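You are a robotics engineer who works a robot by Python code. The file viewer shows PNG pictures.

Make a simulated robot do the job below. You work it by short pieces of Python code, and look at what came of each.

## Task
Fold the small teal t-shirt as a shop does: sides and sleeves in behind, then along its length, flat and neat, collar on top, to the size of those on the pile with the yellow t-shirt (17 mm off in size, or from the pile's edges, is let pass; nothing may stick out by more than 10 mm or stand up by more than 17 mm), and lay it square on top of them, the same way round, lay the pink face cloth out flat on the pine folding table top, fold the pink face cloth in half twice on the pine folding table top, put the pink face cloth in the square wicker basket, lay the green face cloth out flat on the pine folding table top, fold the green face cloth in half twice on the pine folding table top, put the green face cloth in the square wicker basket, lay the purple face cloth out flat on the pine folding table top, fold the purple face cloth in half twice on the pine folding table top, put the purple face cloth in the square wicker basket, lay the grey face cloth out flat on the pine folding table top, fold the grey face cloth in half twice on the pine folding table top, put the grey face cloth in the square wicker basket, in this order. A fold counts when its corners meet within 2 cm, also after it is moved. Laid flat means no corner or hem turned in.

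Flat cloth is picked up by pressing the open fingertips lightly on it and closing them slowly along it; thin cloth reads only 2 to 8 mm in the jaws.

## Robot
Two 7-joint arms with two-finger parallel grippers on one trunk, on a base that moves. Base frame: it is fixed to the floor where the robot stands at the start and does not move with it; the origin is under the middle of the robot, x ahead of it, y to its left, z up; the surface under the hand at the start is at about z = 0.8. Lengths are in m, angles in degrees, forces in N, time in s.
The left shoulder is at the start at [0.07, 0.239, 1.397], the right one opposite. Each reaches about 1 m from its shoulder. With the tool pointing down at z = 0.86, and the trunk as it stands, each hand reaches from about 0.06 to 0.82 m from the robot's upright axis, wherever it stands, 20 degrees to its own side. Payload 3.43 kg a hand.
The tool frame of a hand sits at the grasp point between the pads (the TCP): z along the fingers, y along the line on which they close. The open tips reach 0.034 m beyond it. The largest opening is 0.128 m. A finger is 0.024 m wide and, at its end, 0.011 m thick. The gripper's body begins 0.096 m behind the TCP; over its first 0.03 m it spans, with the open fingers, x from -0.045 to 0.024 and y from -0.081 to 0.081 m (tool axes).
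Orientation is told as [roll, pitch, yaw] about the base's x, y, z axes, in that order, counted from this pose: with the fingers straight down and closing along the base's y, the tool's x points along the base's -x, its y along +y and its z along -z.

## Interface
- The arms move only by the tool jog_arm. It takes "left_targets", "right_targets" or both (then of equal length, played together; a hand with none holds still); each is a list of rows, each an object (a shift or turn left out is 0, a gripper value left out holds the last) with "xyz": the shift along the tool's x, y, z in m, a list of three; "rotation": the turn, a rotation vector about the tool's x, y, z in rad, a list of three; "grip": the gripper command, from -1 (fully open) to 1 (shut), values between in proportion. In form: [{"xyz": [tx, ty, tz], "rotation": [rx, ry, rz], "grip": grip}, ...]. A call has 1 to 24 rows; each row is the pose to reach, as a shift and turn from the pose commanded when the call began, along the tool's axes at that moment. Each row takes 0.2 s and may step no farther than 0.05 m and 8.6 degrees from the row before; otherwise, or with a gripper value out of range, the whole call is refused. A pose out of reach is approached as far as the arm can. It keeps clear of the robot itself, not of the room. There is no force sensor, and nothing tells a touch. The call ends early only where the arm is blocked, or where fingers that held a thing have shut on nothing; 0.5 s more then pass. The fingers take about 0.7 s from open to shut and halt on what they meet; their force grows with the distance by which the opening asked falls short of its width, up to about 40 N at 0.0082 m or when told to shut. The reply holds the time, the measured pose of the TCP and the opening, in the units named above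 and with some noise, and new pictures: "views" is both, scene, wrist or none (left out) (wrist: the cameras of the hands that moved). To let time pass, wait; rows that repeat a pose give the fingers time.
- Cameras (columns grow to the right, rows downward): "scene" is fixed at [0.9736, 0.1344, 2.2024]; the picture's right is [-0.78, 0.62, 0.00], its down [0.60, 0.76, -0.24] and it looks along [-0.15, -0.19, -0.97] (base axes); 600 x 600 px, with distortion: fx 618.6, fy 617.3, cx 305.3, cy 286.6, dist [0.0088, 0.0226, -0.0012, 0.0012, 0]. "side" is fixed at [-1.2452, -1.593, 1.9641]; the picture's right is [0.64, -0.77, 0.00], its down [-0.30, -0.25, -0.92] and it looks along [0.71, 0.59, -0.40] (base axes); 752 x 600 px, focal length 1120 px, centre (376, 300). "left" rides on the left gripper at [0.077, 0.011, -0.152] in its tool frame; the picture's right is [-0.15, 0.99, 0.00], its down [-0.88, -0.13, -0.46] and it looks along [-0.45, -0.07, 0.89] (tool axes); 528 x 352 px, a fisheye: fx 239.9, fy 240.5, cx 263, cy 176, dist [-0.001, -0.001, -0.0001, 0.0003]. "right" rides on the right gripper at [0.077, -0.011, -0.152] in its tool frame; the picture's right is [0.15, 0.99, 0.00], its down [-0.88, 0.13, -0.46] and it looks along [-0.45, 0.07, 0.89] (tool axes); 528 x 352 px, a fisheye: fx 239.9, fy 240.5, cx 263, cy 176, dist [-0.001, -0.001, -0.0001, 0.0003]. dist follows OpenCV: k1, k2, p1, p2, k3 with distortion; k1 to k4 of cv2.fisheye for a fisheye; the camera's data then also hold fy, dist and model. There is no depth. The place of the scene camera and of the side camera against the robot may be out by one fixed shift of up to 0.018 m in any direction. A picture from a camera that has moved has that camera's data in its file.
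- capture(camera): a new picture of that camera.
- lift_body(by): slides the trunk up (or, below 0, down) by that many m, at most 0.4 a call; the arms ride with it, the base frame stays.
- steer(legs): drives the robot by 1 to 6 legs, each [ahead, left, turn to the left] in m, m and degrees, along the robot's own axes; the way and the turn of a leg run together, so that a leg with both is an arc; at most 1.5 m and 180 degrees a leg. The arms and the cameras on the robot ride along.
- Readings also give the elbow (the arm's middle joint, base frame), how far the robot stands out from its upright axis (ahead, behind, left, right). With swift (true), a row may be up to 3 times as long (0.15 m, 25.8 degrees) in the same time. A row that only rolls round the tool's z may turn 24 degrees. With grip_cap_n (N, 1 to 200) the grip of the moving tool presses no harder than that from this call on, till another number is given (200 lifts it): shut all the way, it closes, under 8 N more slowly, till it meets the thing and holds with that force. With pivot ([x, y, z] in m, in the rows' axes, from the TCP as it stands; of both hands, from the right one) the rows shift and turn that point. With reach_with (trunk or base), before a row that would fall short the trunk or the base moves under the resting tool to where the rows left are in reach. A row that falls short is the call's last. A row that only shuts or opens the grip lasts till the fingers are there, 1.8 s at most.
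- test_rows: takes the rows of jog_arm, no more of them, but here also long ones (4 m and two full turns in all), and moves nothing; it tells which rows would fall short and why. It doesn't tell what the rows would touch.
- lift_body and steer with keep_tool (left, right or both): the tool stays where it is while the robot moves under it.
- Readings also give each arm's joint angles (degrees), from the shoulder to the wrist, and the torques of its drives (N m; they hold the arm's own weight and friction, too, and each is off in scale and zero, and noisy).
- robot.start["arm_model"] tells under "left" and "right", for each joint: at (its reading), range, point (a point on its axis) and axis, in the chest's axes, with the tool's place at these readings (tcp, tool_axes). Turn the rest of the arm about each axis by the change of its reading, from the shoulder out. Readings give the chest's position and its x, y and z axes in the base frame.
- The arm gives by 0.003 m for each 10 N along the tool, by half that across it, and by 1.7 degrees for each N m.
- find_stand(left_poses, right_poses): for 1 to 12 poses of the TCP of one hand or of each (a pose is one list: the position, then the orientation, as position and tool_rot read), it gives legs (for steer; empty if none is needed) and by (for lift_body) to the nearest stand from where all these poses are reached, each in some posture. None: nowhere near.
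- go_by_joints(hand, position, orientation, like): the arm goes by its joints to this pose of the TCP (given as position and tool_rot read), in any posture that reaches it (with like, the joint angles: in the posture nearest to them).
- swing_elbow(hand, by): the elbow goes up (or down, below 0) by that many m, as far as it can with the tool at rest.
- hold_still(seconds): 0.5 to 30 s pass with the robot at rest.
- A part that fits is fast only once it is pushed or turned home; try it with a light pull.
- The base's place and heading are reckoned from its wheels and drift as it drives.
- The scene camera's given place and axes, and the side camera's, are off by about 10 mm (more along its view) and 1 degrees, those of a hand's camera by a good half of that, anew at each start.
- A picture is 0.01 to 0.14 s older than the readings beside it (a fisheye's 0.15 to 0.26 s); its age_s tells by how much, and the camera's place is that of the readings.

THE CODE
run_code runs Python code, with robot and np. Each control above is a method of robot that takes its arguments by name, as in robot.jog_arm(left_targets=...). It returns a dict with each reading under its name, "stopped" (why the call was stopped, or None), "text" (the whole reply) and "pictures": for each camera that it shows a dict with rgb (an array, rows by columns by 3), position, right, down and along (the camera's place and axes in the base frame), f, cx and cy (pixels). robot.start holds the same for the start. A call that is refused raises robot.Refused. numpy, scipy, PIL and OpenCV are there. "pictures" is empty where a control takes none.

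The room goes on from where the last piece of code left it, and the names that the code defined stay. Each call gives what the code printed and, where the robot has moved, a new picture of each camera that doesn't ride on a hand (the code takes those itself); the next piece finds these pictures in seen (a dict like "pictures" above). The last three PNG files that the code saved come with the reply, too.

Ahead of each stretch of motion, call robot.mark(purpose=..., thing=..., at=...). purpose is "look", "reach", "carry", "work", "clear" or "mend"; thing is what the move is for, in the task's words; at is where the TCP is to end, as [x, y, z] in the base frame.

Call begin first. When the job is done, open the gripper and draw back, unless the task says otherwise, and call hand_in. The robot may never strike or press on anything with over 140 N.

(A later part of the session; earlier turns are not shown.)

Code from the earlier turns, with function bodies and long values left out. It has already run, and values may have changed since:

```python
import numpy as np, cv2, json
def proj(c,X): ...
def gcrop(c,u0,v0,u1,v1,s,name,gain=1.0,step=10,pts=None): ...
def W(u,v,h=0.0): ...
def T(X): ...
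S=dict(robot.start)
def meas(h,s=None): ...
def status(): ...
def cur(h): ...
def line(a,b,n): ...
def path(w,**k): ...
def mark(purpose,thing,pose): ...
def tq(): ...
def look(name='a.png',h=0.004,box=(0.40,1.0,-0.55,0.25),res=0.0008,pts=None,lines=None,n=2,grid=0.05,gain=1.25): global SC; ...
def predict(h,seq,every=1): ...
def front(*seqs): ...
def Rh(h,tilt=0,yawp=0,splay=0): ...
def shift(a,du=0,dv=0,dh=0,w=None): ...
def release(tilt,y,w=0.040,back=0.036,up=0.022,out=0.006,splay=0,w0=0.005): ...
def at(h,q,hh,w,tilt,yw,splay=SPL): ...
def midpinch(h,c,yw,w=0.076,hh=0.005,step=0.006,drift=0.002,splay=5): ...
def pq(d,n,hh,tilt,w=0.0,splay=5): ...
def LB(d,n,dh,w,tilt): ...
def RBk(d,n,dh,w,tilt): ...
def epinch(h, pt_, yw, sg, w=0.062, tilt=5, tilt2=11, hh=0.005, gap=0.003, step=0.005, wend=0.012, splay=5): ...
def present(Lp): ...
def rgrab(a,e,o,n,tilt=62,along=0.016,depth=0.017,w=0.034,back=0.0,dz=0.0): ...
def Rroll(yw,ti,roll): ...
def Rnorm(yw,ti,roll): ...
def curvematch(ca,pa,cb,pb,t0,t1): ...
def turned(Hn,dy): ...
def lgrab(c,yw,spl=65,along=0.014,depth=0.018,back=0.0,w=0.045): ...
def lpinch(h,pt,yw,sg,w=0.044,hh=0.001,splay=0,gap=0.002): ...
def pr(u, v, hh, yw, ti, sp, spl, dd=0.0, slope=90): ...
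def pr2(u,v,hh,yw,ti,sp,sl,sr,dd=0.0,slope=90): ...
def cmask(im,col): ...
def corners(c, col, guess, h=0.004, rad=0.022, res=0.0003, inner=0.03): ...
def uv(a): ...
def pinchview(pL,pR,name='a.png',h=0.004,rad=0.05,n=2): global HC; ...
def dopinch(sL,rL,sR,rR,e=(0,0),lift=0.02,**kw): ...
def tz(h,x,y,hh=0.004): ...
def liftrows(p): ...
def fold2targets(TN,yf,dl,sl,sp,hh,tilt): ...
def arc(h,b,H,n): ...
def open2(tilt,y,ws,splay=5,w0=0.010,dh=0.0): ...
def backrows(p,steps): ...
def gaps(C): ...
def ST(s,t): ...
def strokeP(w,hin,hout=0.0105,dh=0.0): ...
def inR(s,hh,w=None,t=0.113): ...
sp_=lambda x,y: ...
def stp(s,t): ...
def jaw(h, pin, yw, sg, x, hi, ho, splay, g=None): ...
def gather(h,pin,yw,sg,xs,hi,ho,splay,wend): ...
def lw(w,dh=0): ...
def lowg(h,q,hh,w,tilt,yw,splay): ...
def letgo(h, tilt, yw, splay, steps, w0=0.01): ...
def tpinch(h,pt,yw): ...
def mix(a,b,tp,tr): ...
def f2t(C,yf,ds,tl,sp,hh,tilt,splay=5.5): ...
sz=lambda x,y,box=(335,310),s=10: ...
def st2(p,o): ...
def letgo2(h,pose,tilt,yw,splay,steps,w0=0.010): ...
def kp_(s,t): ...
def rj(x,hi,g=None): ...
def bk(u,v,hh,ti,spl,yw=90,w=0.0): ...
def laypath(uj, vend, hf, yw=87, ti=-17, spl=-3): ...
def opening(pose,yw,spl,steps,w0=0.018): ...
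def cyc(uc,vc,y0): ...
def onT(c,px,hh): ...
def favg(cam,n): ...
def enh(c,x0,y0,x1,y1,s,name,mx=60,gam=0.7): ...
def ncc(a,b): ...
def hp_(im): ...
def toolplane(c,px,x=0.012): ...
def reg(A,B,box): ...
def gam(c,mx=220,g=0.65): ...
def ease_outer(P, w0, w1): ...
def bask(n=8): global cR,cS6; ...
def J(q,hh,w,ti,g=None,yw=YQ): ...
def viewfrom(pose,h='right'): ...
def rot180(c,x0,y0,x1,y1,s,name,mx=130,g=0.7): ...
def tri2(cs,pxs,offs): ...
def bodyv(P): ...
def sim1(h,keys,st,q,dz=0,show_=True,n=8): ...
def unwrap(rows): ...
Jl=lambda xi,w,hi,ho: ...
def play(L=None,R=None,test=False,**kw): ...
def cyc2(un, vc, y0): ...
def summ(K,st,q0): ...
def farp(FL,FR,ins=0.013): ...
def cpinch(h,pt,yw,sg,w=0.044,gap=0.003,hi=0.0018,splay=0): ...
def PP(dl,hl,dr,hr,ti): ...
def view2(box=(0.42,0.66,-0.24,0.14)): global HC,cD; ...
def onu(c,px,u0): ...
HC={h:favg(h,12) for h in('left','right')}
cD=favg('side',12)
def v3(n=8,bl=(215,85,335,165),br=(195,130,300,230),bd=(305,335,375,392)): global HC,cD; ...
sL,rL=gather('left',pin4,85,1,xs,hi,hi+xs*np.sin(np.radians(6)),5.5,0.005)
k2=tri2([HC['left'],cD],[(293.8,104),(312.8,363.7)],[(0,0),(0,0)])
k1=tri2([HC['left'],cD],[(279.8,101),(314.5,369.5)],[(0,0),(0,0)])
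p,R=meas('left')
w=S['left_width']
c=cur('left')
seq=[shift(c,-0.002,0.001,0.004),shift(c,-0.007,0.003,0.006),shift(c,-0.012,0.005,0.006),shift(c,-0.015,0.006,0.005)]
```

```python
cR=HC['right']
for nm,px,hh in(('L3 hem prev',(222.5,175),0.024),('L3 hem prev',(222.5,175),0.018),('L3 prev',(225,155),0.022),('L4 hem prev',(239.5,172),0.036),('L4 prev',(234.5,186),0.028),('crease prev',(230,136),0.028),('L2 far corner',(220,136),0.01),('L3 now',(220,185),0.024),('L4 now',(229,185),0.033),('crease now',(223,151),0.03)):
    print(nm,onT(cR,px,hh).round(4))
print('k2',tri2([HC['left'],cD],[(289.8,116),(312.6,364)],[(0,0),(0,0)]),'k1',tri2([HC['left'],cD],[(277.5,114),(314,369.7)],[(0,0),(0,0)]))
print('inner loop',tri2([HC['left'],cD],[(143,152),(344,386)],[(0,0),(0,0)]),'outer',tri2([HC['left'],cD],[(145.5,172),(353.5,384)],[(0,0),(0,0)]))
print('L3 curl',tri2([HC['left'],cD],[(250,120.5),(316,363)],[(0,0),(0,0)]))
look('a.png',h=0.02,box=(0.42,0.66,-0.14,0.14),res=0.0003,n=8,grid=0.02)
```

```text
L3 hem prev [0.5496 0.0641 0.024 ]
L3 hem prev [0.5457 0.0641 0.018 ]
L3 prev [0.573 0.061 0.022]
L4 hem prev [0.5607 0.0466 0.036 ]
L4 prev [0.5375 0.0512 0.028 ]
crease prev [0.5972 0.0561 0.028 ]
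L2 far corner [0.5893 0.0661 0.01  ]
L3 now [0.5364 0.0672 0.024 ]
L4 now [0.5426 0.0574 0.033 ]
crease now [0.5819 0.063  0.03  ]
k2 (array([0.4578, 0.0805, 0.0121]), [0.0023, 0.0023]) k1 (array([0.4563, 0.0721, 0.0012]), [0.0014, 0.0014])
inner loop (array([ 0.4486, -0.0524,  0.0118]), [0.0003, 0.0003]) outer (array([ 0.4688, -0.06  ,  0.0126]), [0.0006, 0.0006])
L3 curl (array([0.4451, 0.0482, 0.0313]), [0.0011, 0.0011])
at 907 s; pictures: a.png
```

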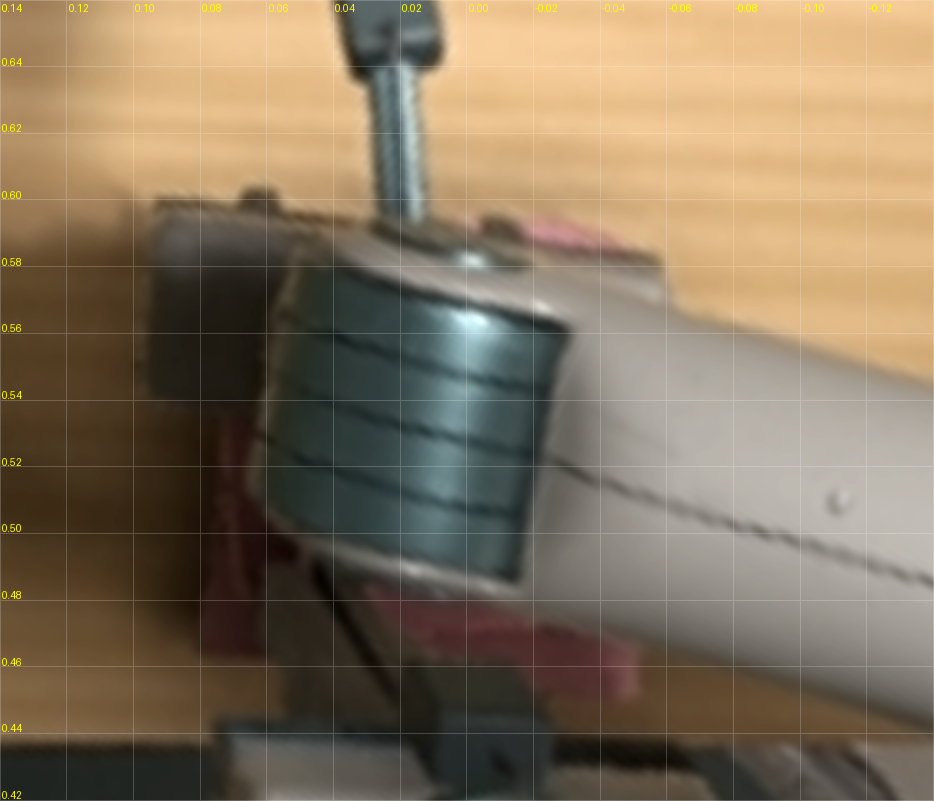

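```python
def pinpose(q,hh,w,yw,splay,tilt=0):
    # right hand: q,hh = place of the far-bottom pad edge of its right finger
    R=Rh('right',tilt,yw,splay);return (W(q[0],q[1],hh)-R@np.array([0.012,w/2,0.034]),R,w)
P=pinpose((0.562,0.069),0.042,0.030,85,18)
for x in(0.012,-0.012):
    for y in(0.015,0.026,-0.015): print(x,y,T(P[0]+P[1]@np.array([x,y,0.034])).round(4))
c=cur('left');sL=line(c,shift(c,0.010,-0.002,-0.004),4)
sR=path([cur('right'),shift(P,0.012,0,0.02),P],step=0.02)
sL,sR=front(sL,sR) if len(sL)>len(sR) else (sL,sR)
predict('right',sR);play(sL,sR,test=True)
```

```text
0.012 0.015 [0.562 0.069 0.042]
0.012 0.026 [0.561 0.058 0.042]
0.012 -0.015 [0.5646 0.0989 0.042 ]
-0.012 0.015 [0.5393 0.071  0.0494]
-0.012 0.026 [0.5383 0.06   0.0494]
-0.012 -0.015 [0.5419 0.1009 0.0494]
right elbow v range -0.21 -0.21 h min 0.44 end [ 0.52 -0.21  0.44] q [69, -6, -108, 61, 98, -71, -108] res 0.0001
test 5 rows: every row is in reach
at 907 s; pictures: scene, side
```

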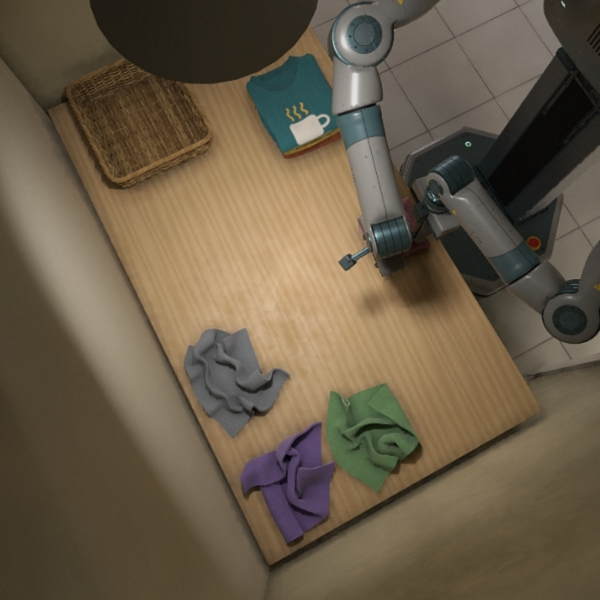

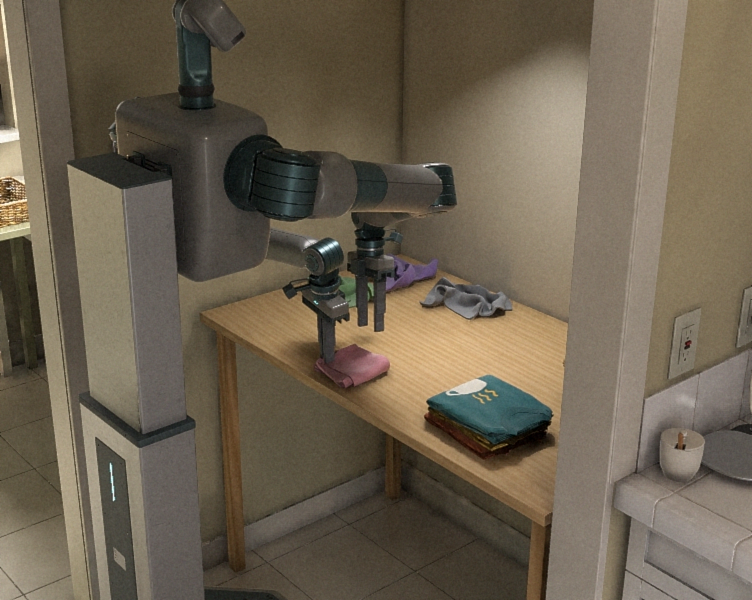

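```python
mark('mend','pink face cloth',P);r=play(sL,sR,grip_cap_n=14);status()
def v4(n=8,bl=(130,85,330,230),br=(200,110,380,250),bd=(300,335,400,395),sl=6,sr=7,sd=12):
    global HC,cD
    HC={h:favg(h,n) for h in('left','right')};cD=favg('side',n)
    gcrop(gam(HC['left'],190,0.7),*bl,sl,'e.png',1.0,10 if sl<9 else 5)
    gcrop(gam(HC['right'],220,0.75),*br,sr,'f.png',1.0,10 if sr<9 else 5)
    gcrop(gam(cD,200,0.75),*bd,sd,'d.png',1.0,5)
v4()
```

```text
left tcp [0.4844 0.0454 0.0592] err [-0.7  1.7  0.5] ori [-5.5  5.4 -5.6] w 0.0041 elbow [0.38 0.35 0.3 ] q [41, 26, -81, 113, 38, -97, 75]
right tcp [0.5607 0.0824 0.0774] err [-1.7 -1.6 -0.6] ori [175.3   1.4  18. ] w 0.0354 elbow [ 0.52 -0.21  0.44] q [69, -6, -108, 62, 96, -72, -107]
t 908.9 stopped None chest z 1.3967
at 909 s; pictures: scene, side, e.png, f.png, d.png
```

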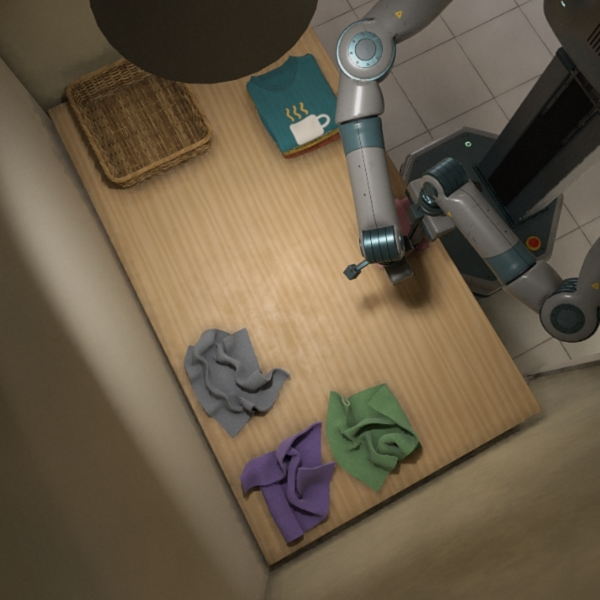

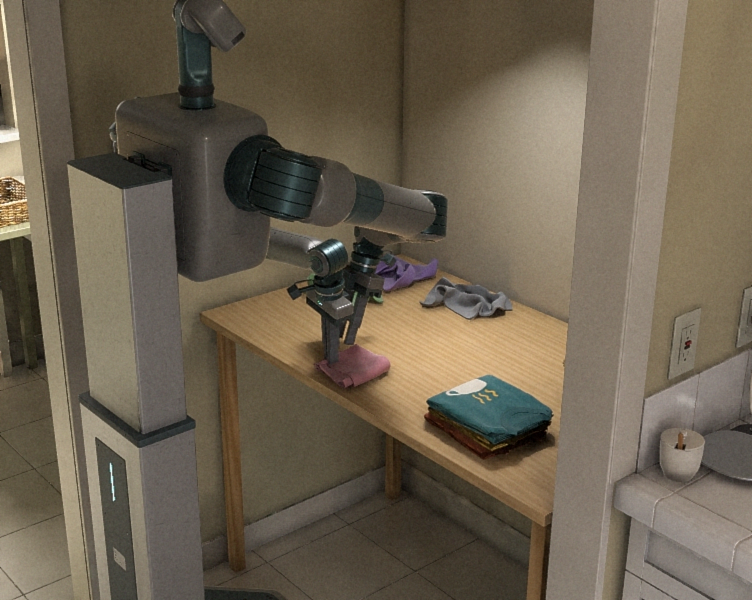

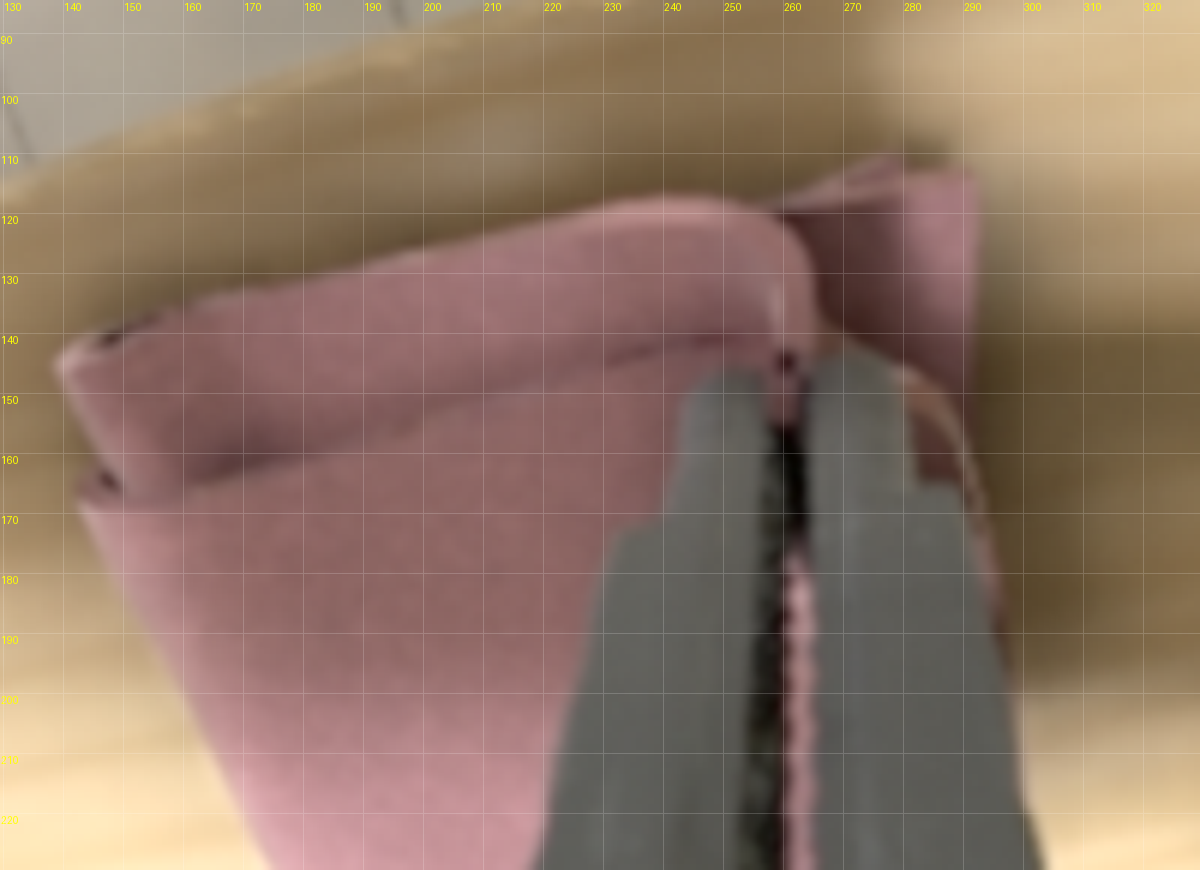

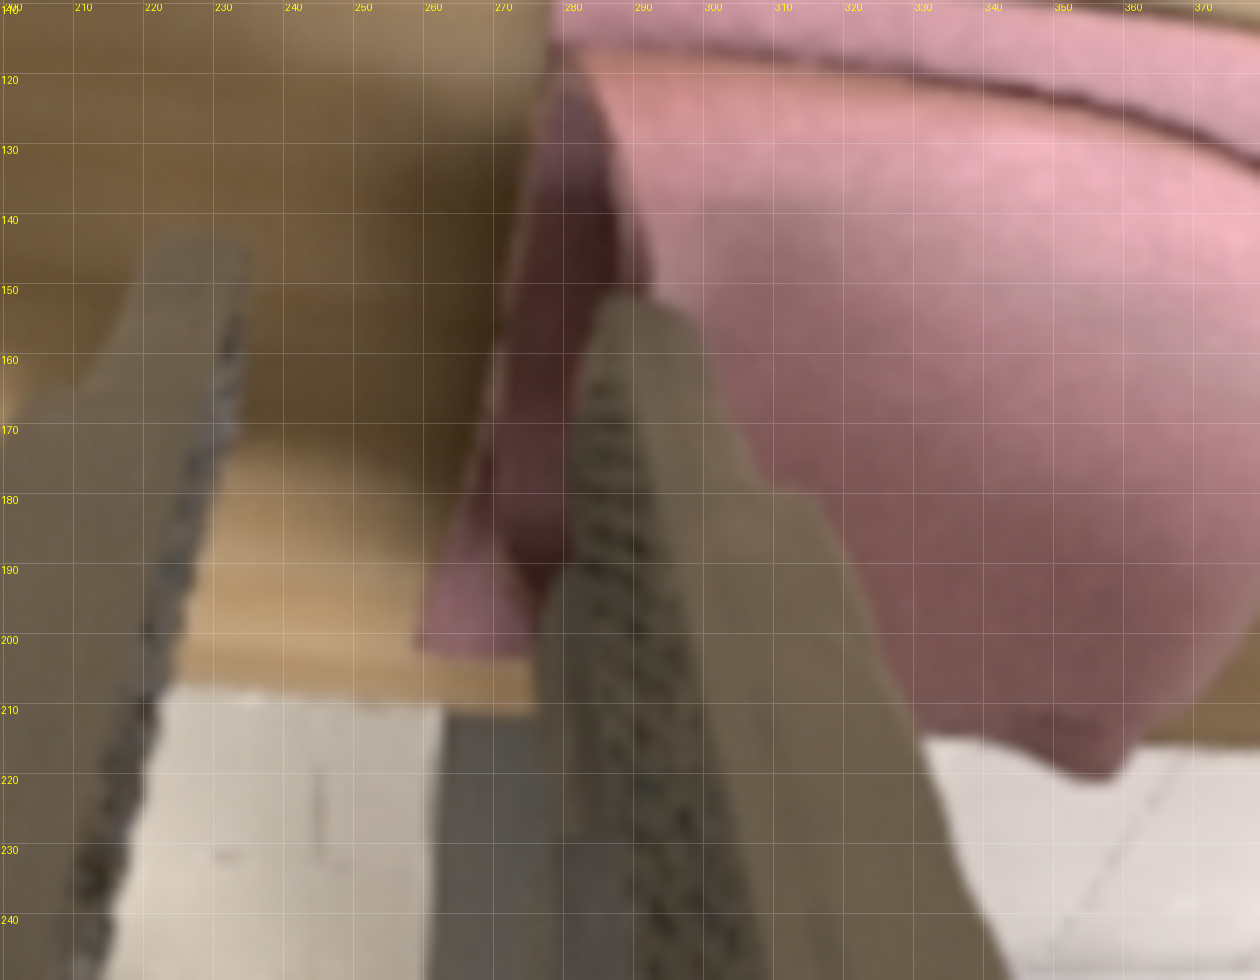

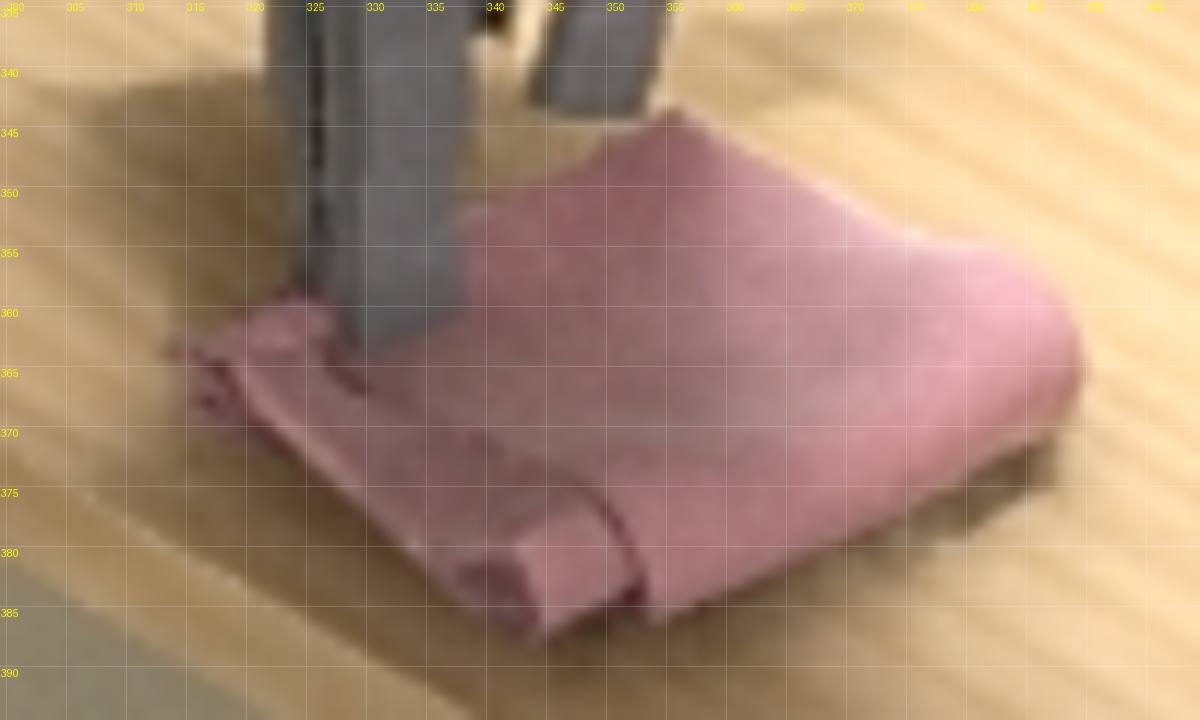

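```python
cR=HC['right'];p,R=meas('right');w=S['right_width']
for x,y in((0.012,w/2),(0.012,w/2+0.011),(-0.012,w/2),(0.012,-w/2)):
    X=p+R@np.array([x,y,0.034]);print(x,round(y,3),T(X).round(4),proj(cR,X).round(1),proj(cD,X).round(1))
for nm,px,hh in(('L3',(275,127),0.021),('L3',(273,140),0.021),('L3',(271,150),0.021),('L3',(269,162),0.021),('L4',(285,130),0.034),('L4',(287,140),0.036),('L4',(288,149),0.034),('crease',(279,116.5),0.026)):
    print(nm,onT(cR,px,hh).round(4),onT(cR,px,hh-0.006).round(4))
gcrop(gam(cR,180,0.6),245,90,325,215,9,'f.png',1.0,5)
```

```text
0.012 0.018 [0.56   0.0646 0.0414] [[279.8 150.7]] [[350.1 343.2]]
0.012 0.029 [0.5591 0.0537 0.0414] [[293.5 152.8]] [[352.7 344.8]]
-0.012 0.018 [0.5373 0.0666 0.0488] [[274.4 177.7]] [[342.1 342.7]]
0.012 -0.018 [0.5631 0.0999 0.0413] [[234.7 144.1]] [[341.9 338. ]]
L3 [0.5682 0.0693 0.021 ] [0.5643 0.0689 0.015 ]
L3 [0.5548 0.0697 0.021 ] [0.5504 0.0694 0.015 ]
L3 [0.5436 0.0705 0.021 ] [0.5388 0.0701 0.015 ]
L3 [0.5292 0.071  0.021 ] [0.5239 0.0707 0.015 ]
L4 [0.5748 0.0622 0.034 ] [0.5708 0.0615 0.028 ]
L4 [0.567  0.0597 0.036 ] [0.5626 0.0589 0.03  ]
L4 [0.5566 0.0574 0.034 ] [0.5519 0.0566 0.028 ]
crease [0.5816 0.0674 0.026 ] [0.578 0.067 0.02 ]
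at 909 s; pictures: f.png
```

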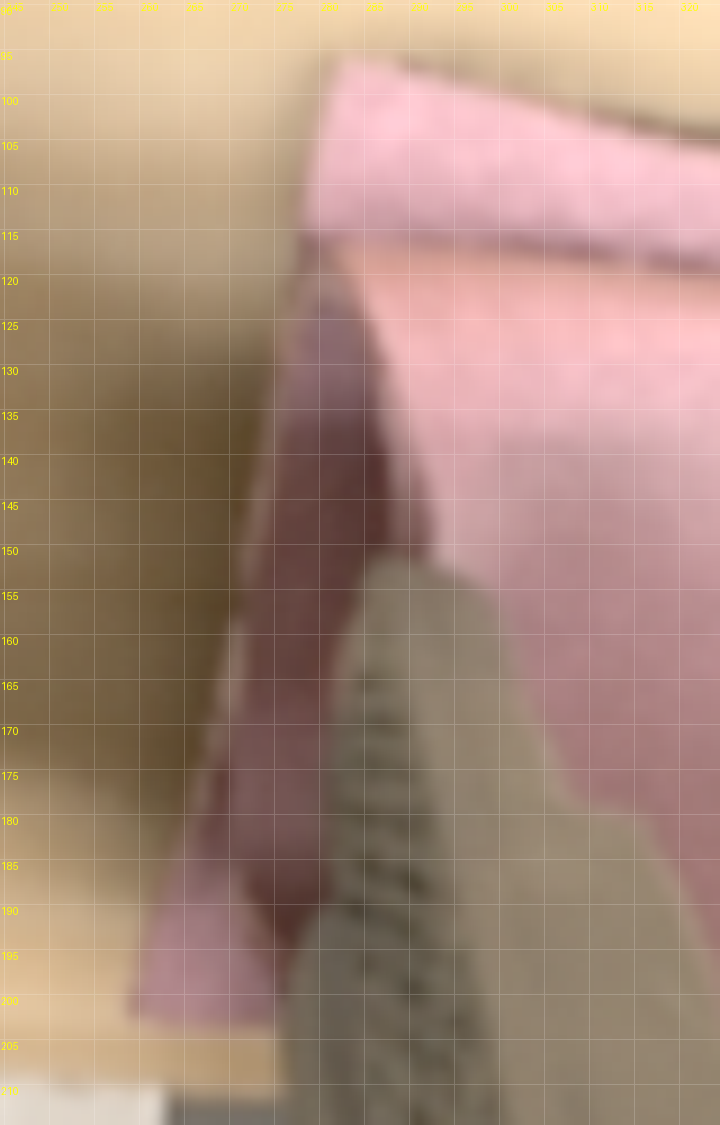

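```python
c=cur('right');c=(c[0],c[1],0.0354)
seq=[shift(c,-0.001,0.008,-0.001),shift(c,-0.003,0.0125,-0.006),shift(c,-0.003,0.0125,-0.016),shift(c,-0.003,0.012,-0.026),shift(c,-0.003,0.0115,-0.032),shift(c,-0.003,0.0115,-0.0345)]
mark('mend','pink face cloth',seq[-1]);r=play(None,seq);status();v4(br=(225,85,345,215),sr=9)
```

```text
left tcp [0.4844 0.0456 0.0594] err [-0.8  1.9  0.7] ori [-5.5  5.4 -5.7] w 0.0041 elbow [0.38 0.35 0.3 ] q [41, 26, -81, 113, 38, -97, 75]
right tcp [0.5586 0.0946 0.0453] err [-0.8 -0.9  1.8] ori [175.3   1.   18.2] w 0.0354 elbow [ 0.5  -0.19  0.42] q [66, -10, -109, 55, 96, -71, -111]
t 910.4 stopped None chest z 1.3966
at 910 s; pictures: scene, side, e.png, f.png, d.png
```

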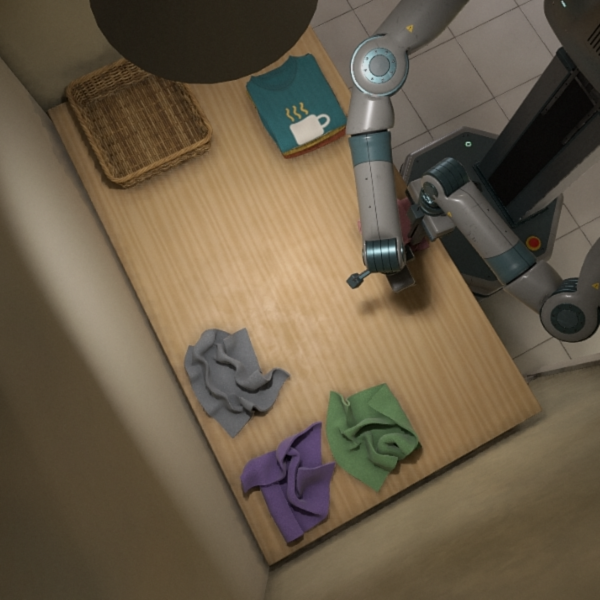

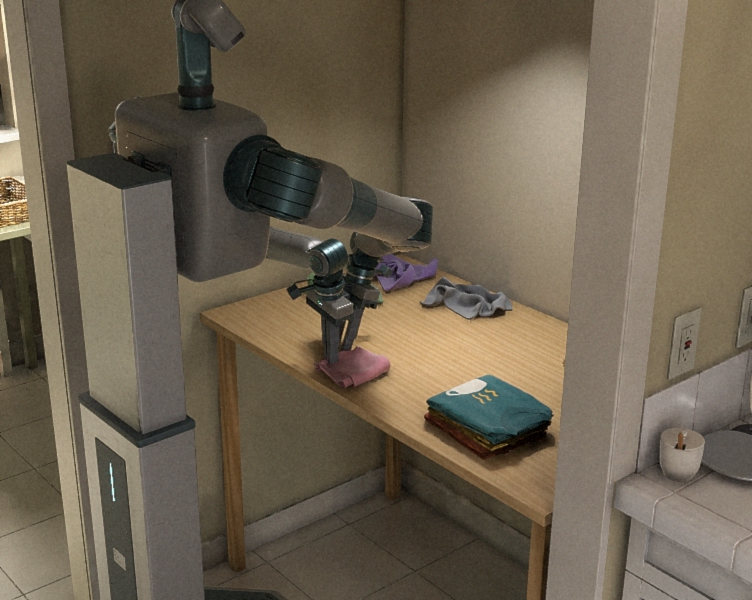

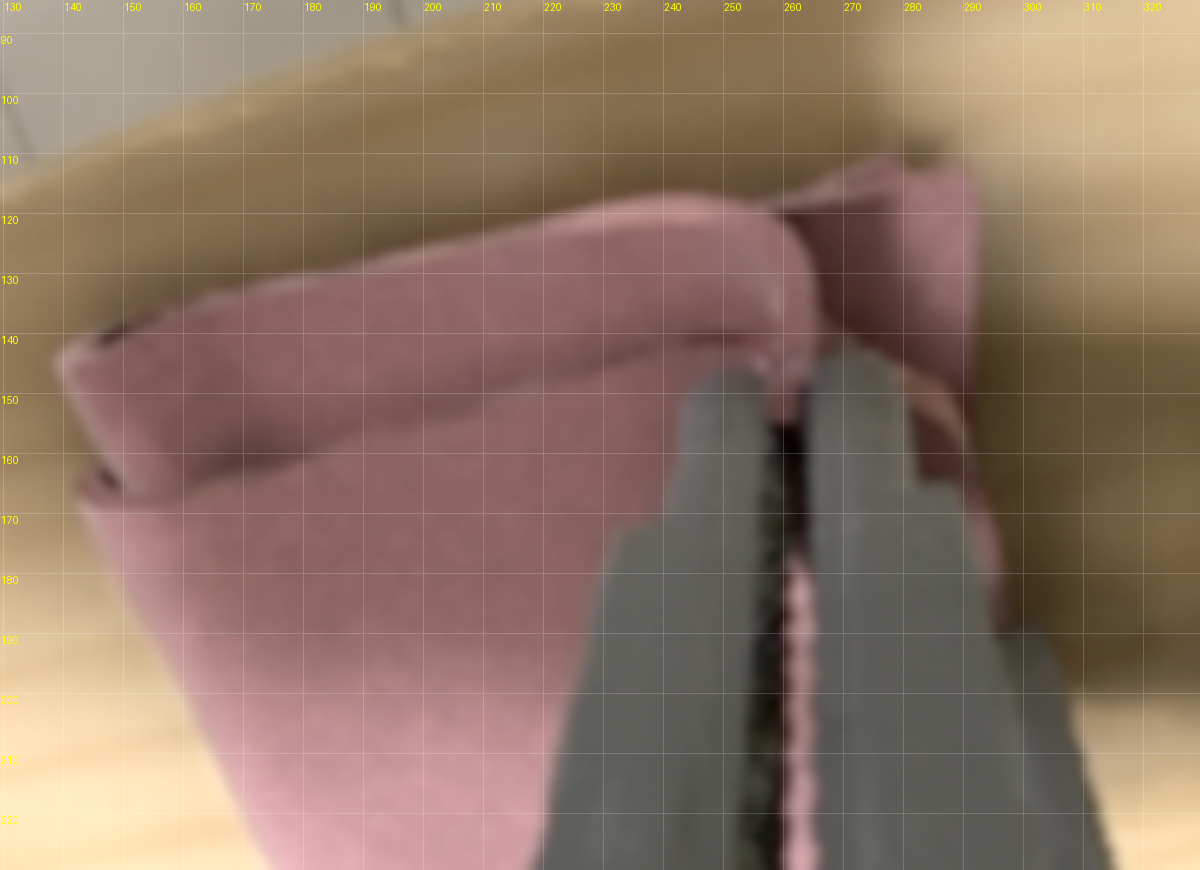

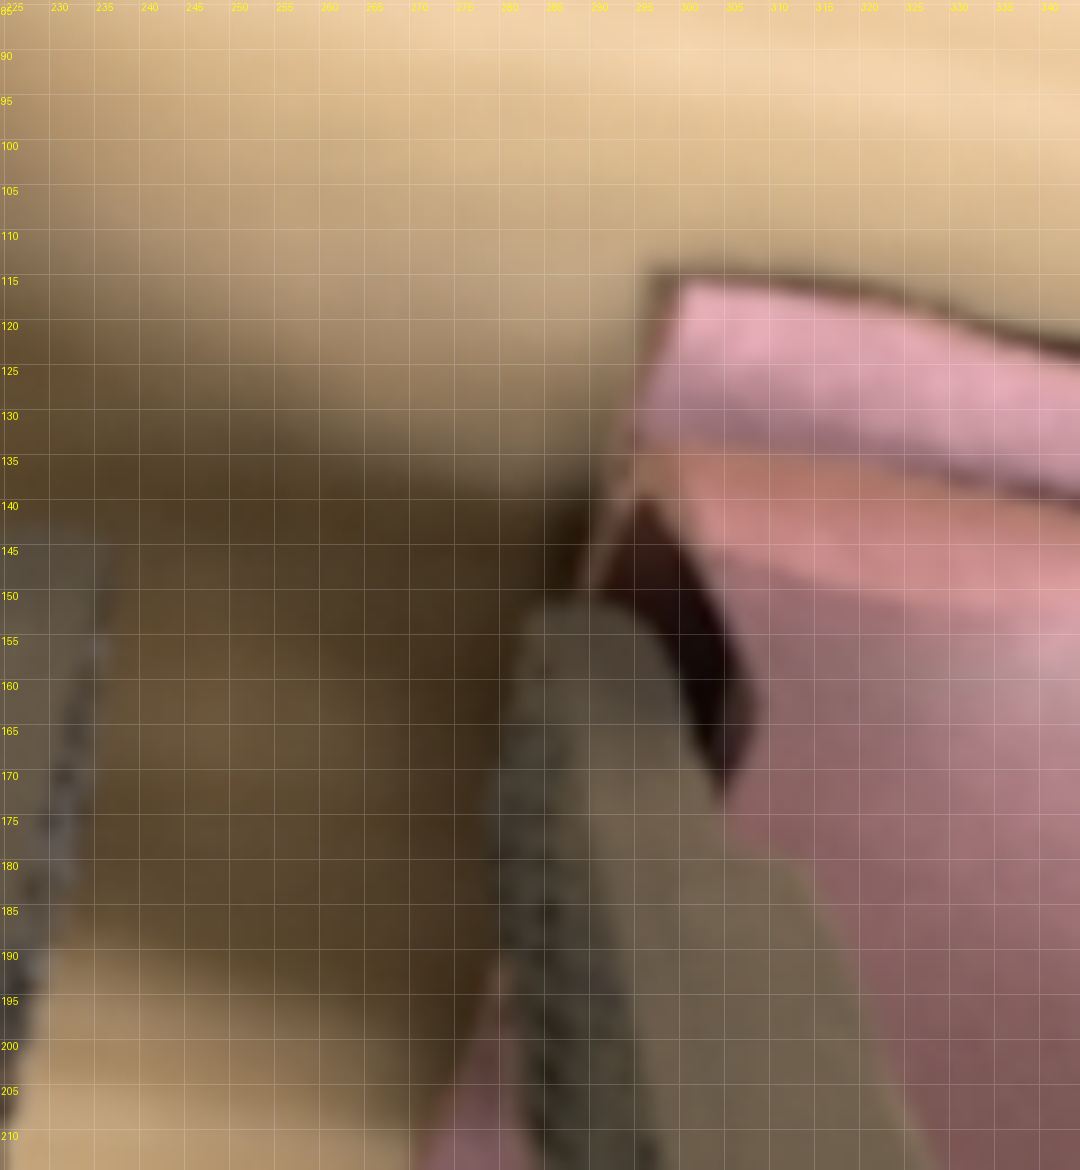

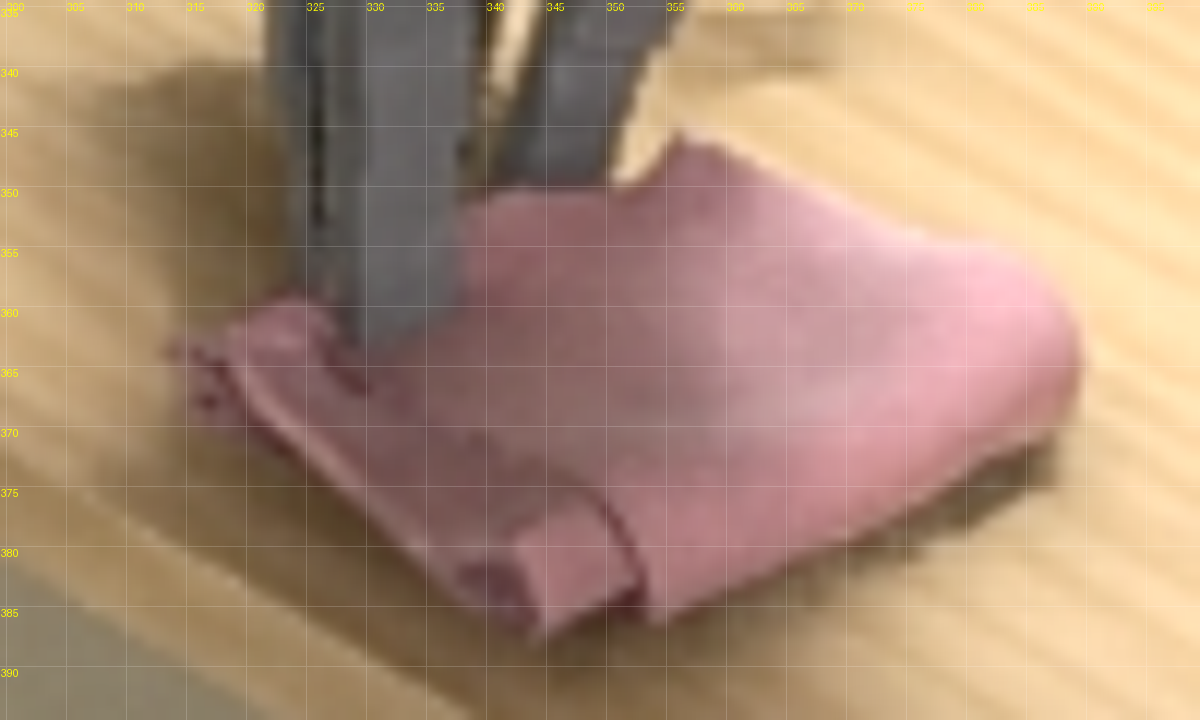

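```python
c=cur('left');seq=[shift(c,-0.005,0.001,0.003),shift(c,-0.011,0.003,0.004),shift(c,-0.016,0.005,0.004),shift(c,-0.020,0.007,0.004),shift(c,-0.022,0.008,0.004)]
mark('mend','pink face cloth',seq[-1]);r=play(seq,None);status();v4(br=(225,85,345,235),sr=8)
```

```text
left tcp [0.4641 0.0539 0.0626] err [ 1.   2.2 -0.1] ori [-5.6  5.3 -6.2] w 0.0041 elbow [0.37 0.36 0.3 ] q [39, 28, -82, 117, 36, -99, 77]
right tcp [0.5572 0.0953 0.045 ] err [-2.2 -0.2  1.5] ori [175.1   1.   18.4] w 0.0354 elbow [ 0.5  -0.19  0.42] q [66, -10, -109, 55, 96, -71, -111]
t 912.0 stopped None chest z 1.3965
at 912 s; pictures: scene, side, e.png, f.png, d.png
```

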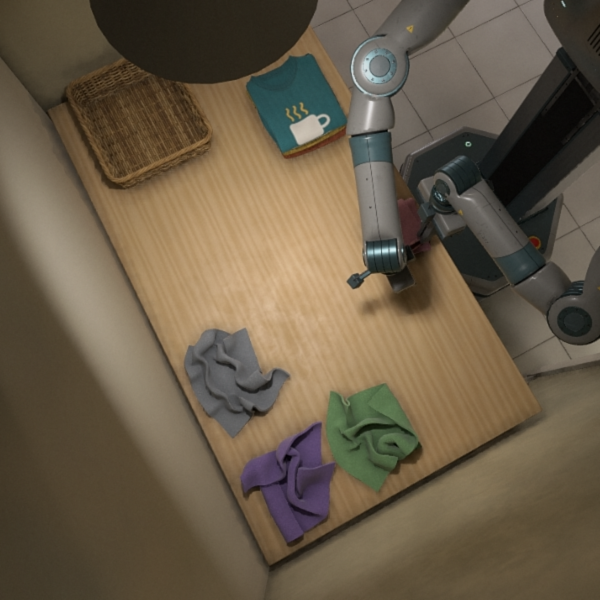

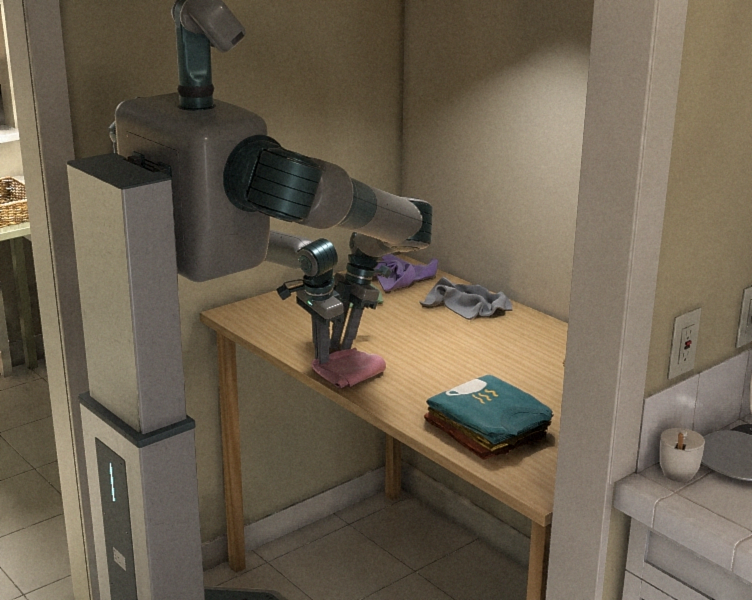

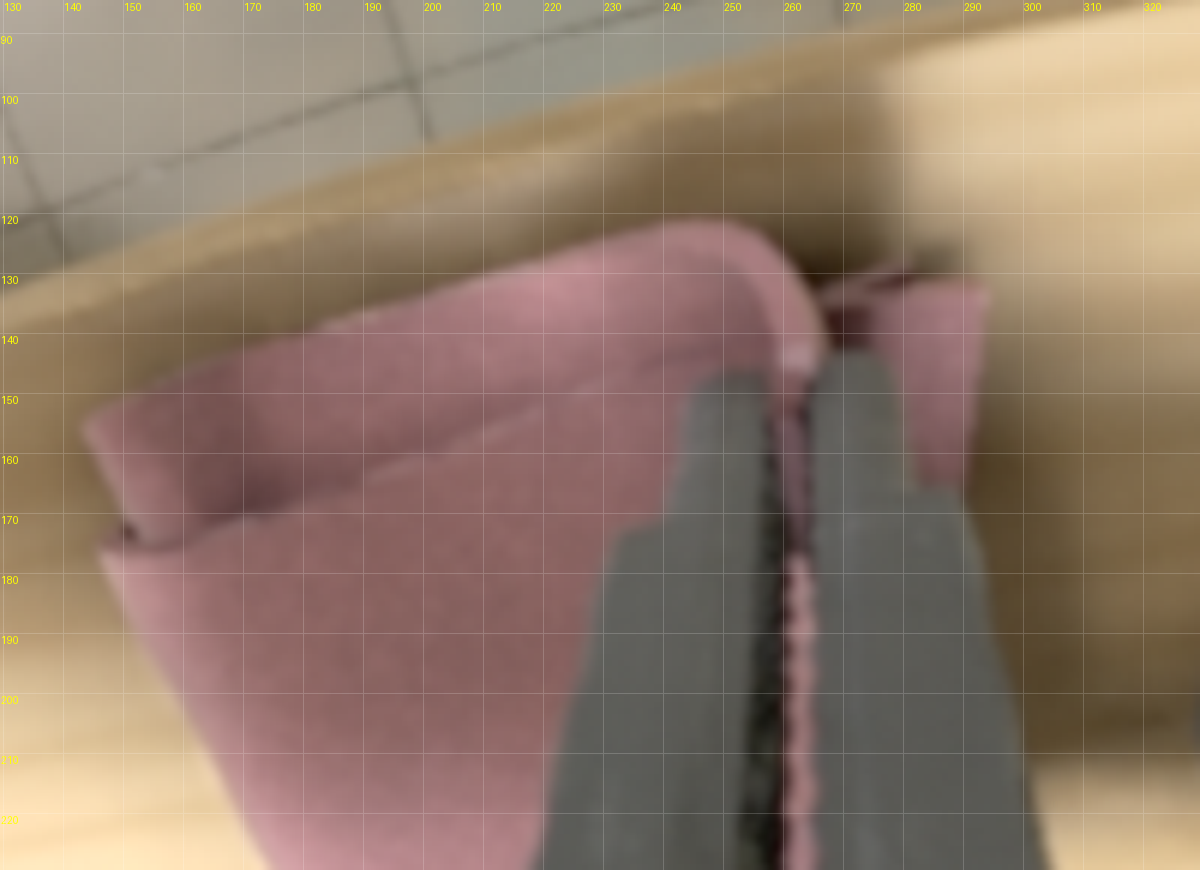

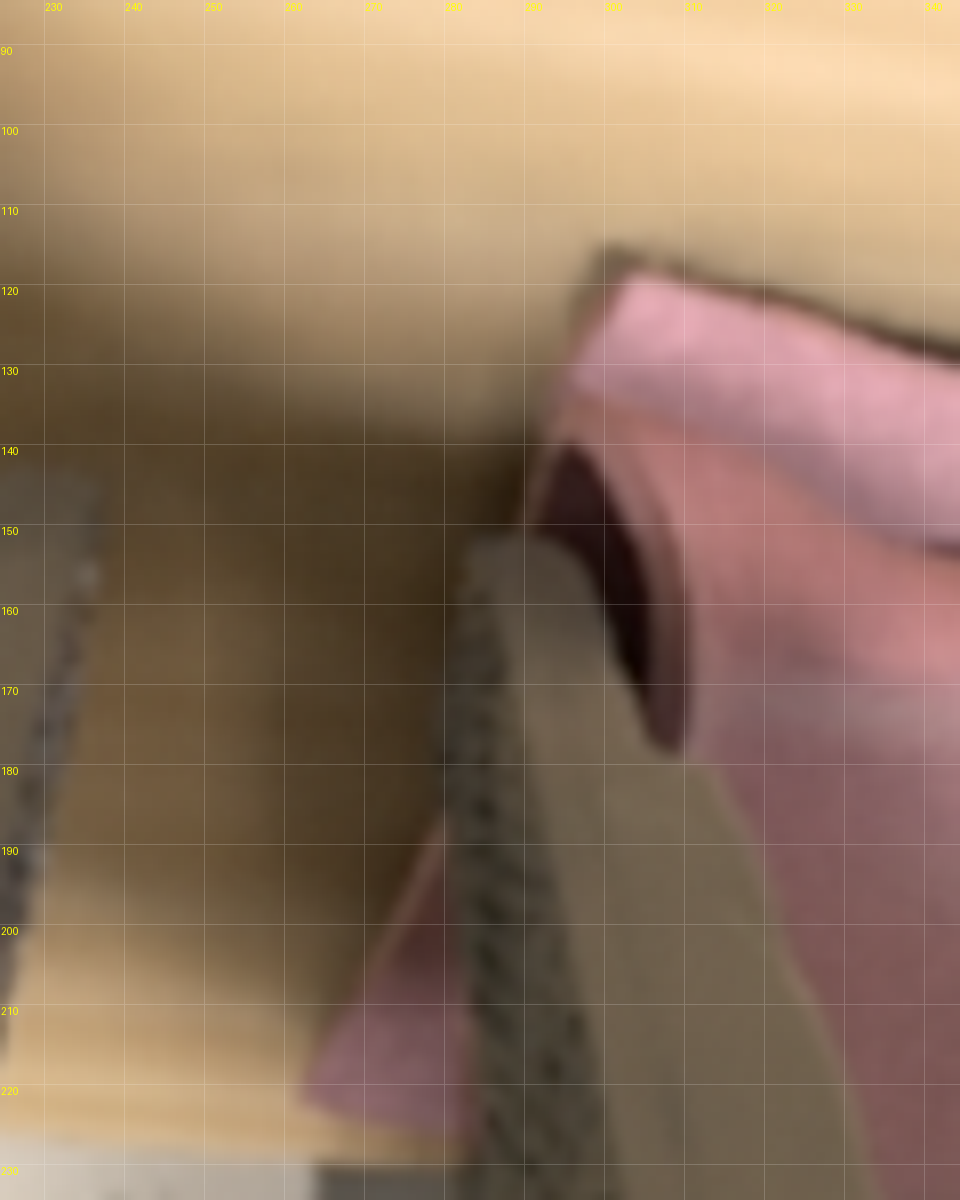

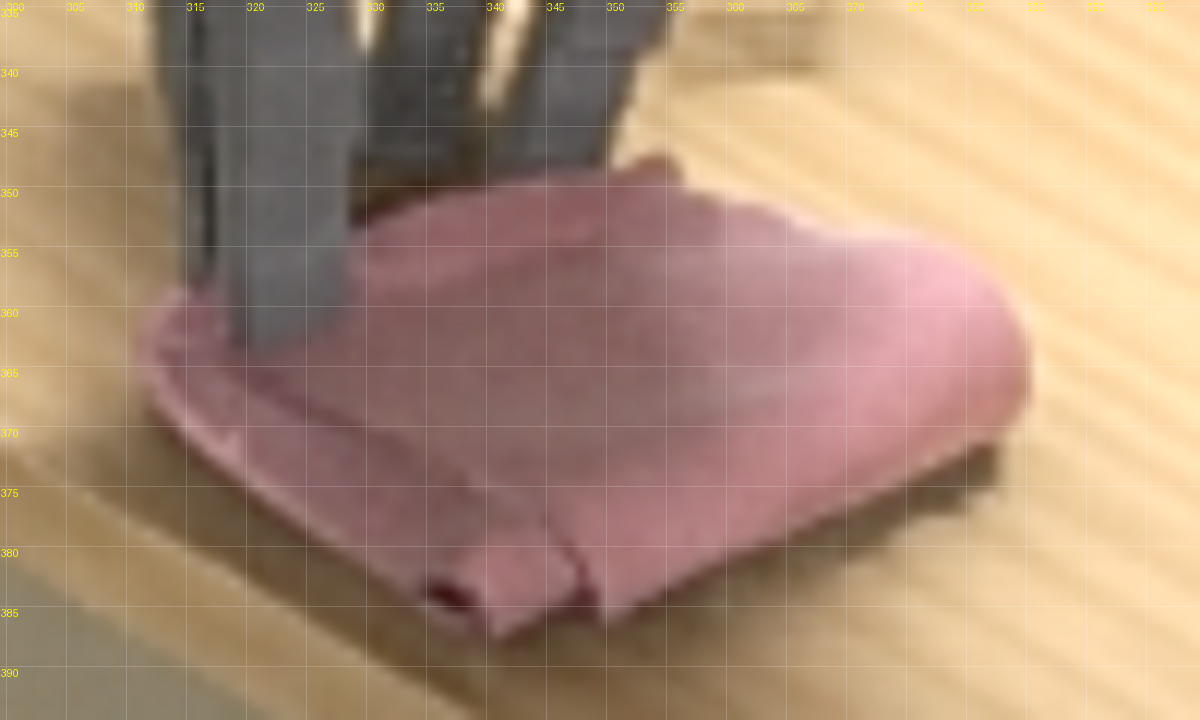

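```python
c=cur('left');seq=[shift(c,0,0,0.002),shift(c,-0.001,-0.001,0.007),shift(c,-0.002,-0.002,0.012),shift(c,-0.003,-0.003,0.017)]
mark('mend','pink face cloth',seq[-1]);r=play(seq,None,grip_cap_n=2);status();v4(br=(225,85,345,250),sr=7)
```

```text
left tcp [0.4611 0.0515 0.0791] err [ 0.9  2.8 -0.6] ori [-5.5  5.4 -6.4] w 0.0052 elbow [0.38 0.36 0.3 ] q [40, 28, -81, 119, 37, -101, 78]
right tcp [0.5569 0.0953 0.0451] err [-2.5 -0.2  1.6] ori [175.    1.   18.5] w 0.0357 elbow [ 0.5  -0.19  0.42] q [66, -10, -109, 54, 97, -71, -111]
t 913.2 stopped None chest z 1.3964
at 913 s; pictures: scene, side, e.png, f.png, d.png
```

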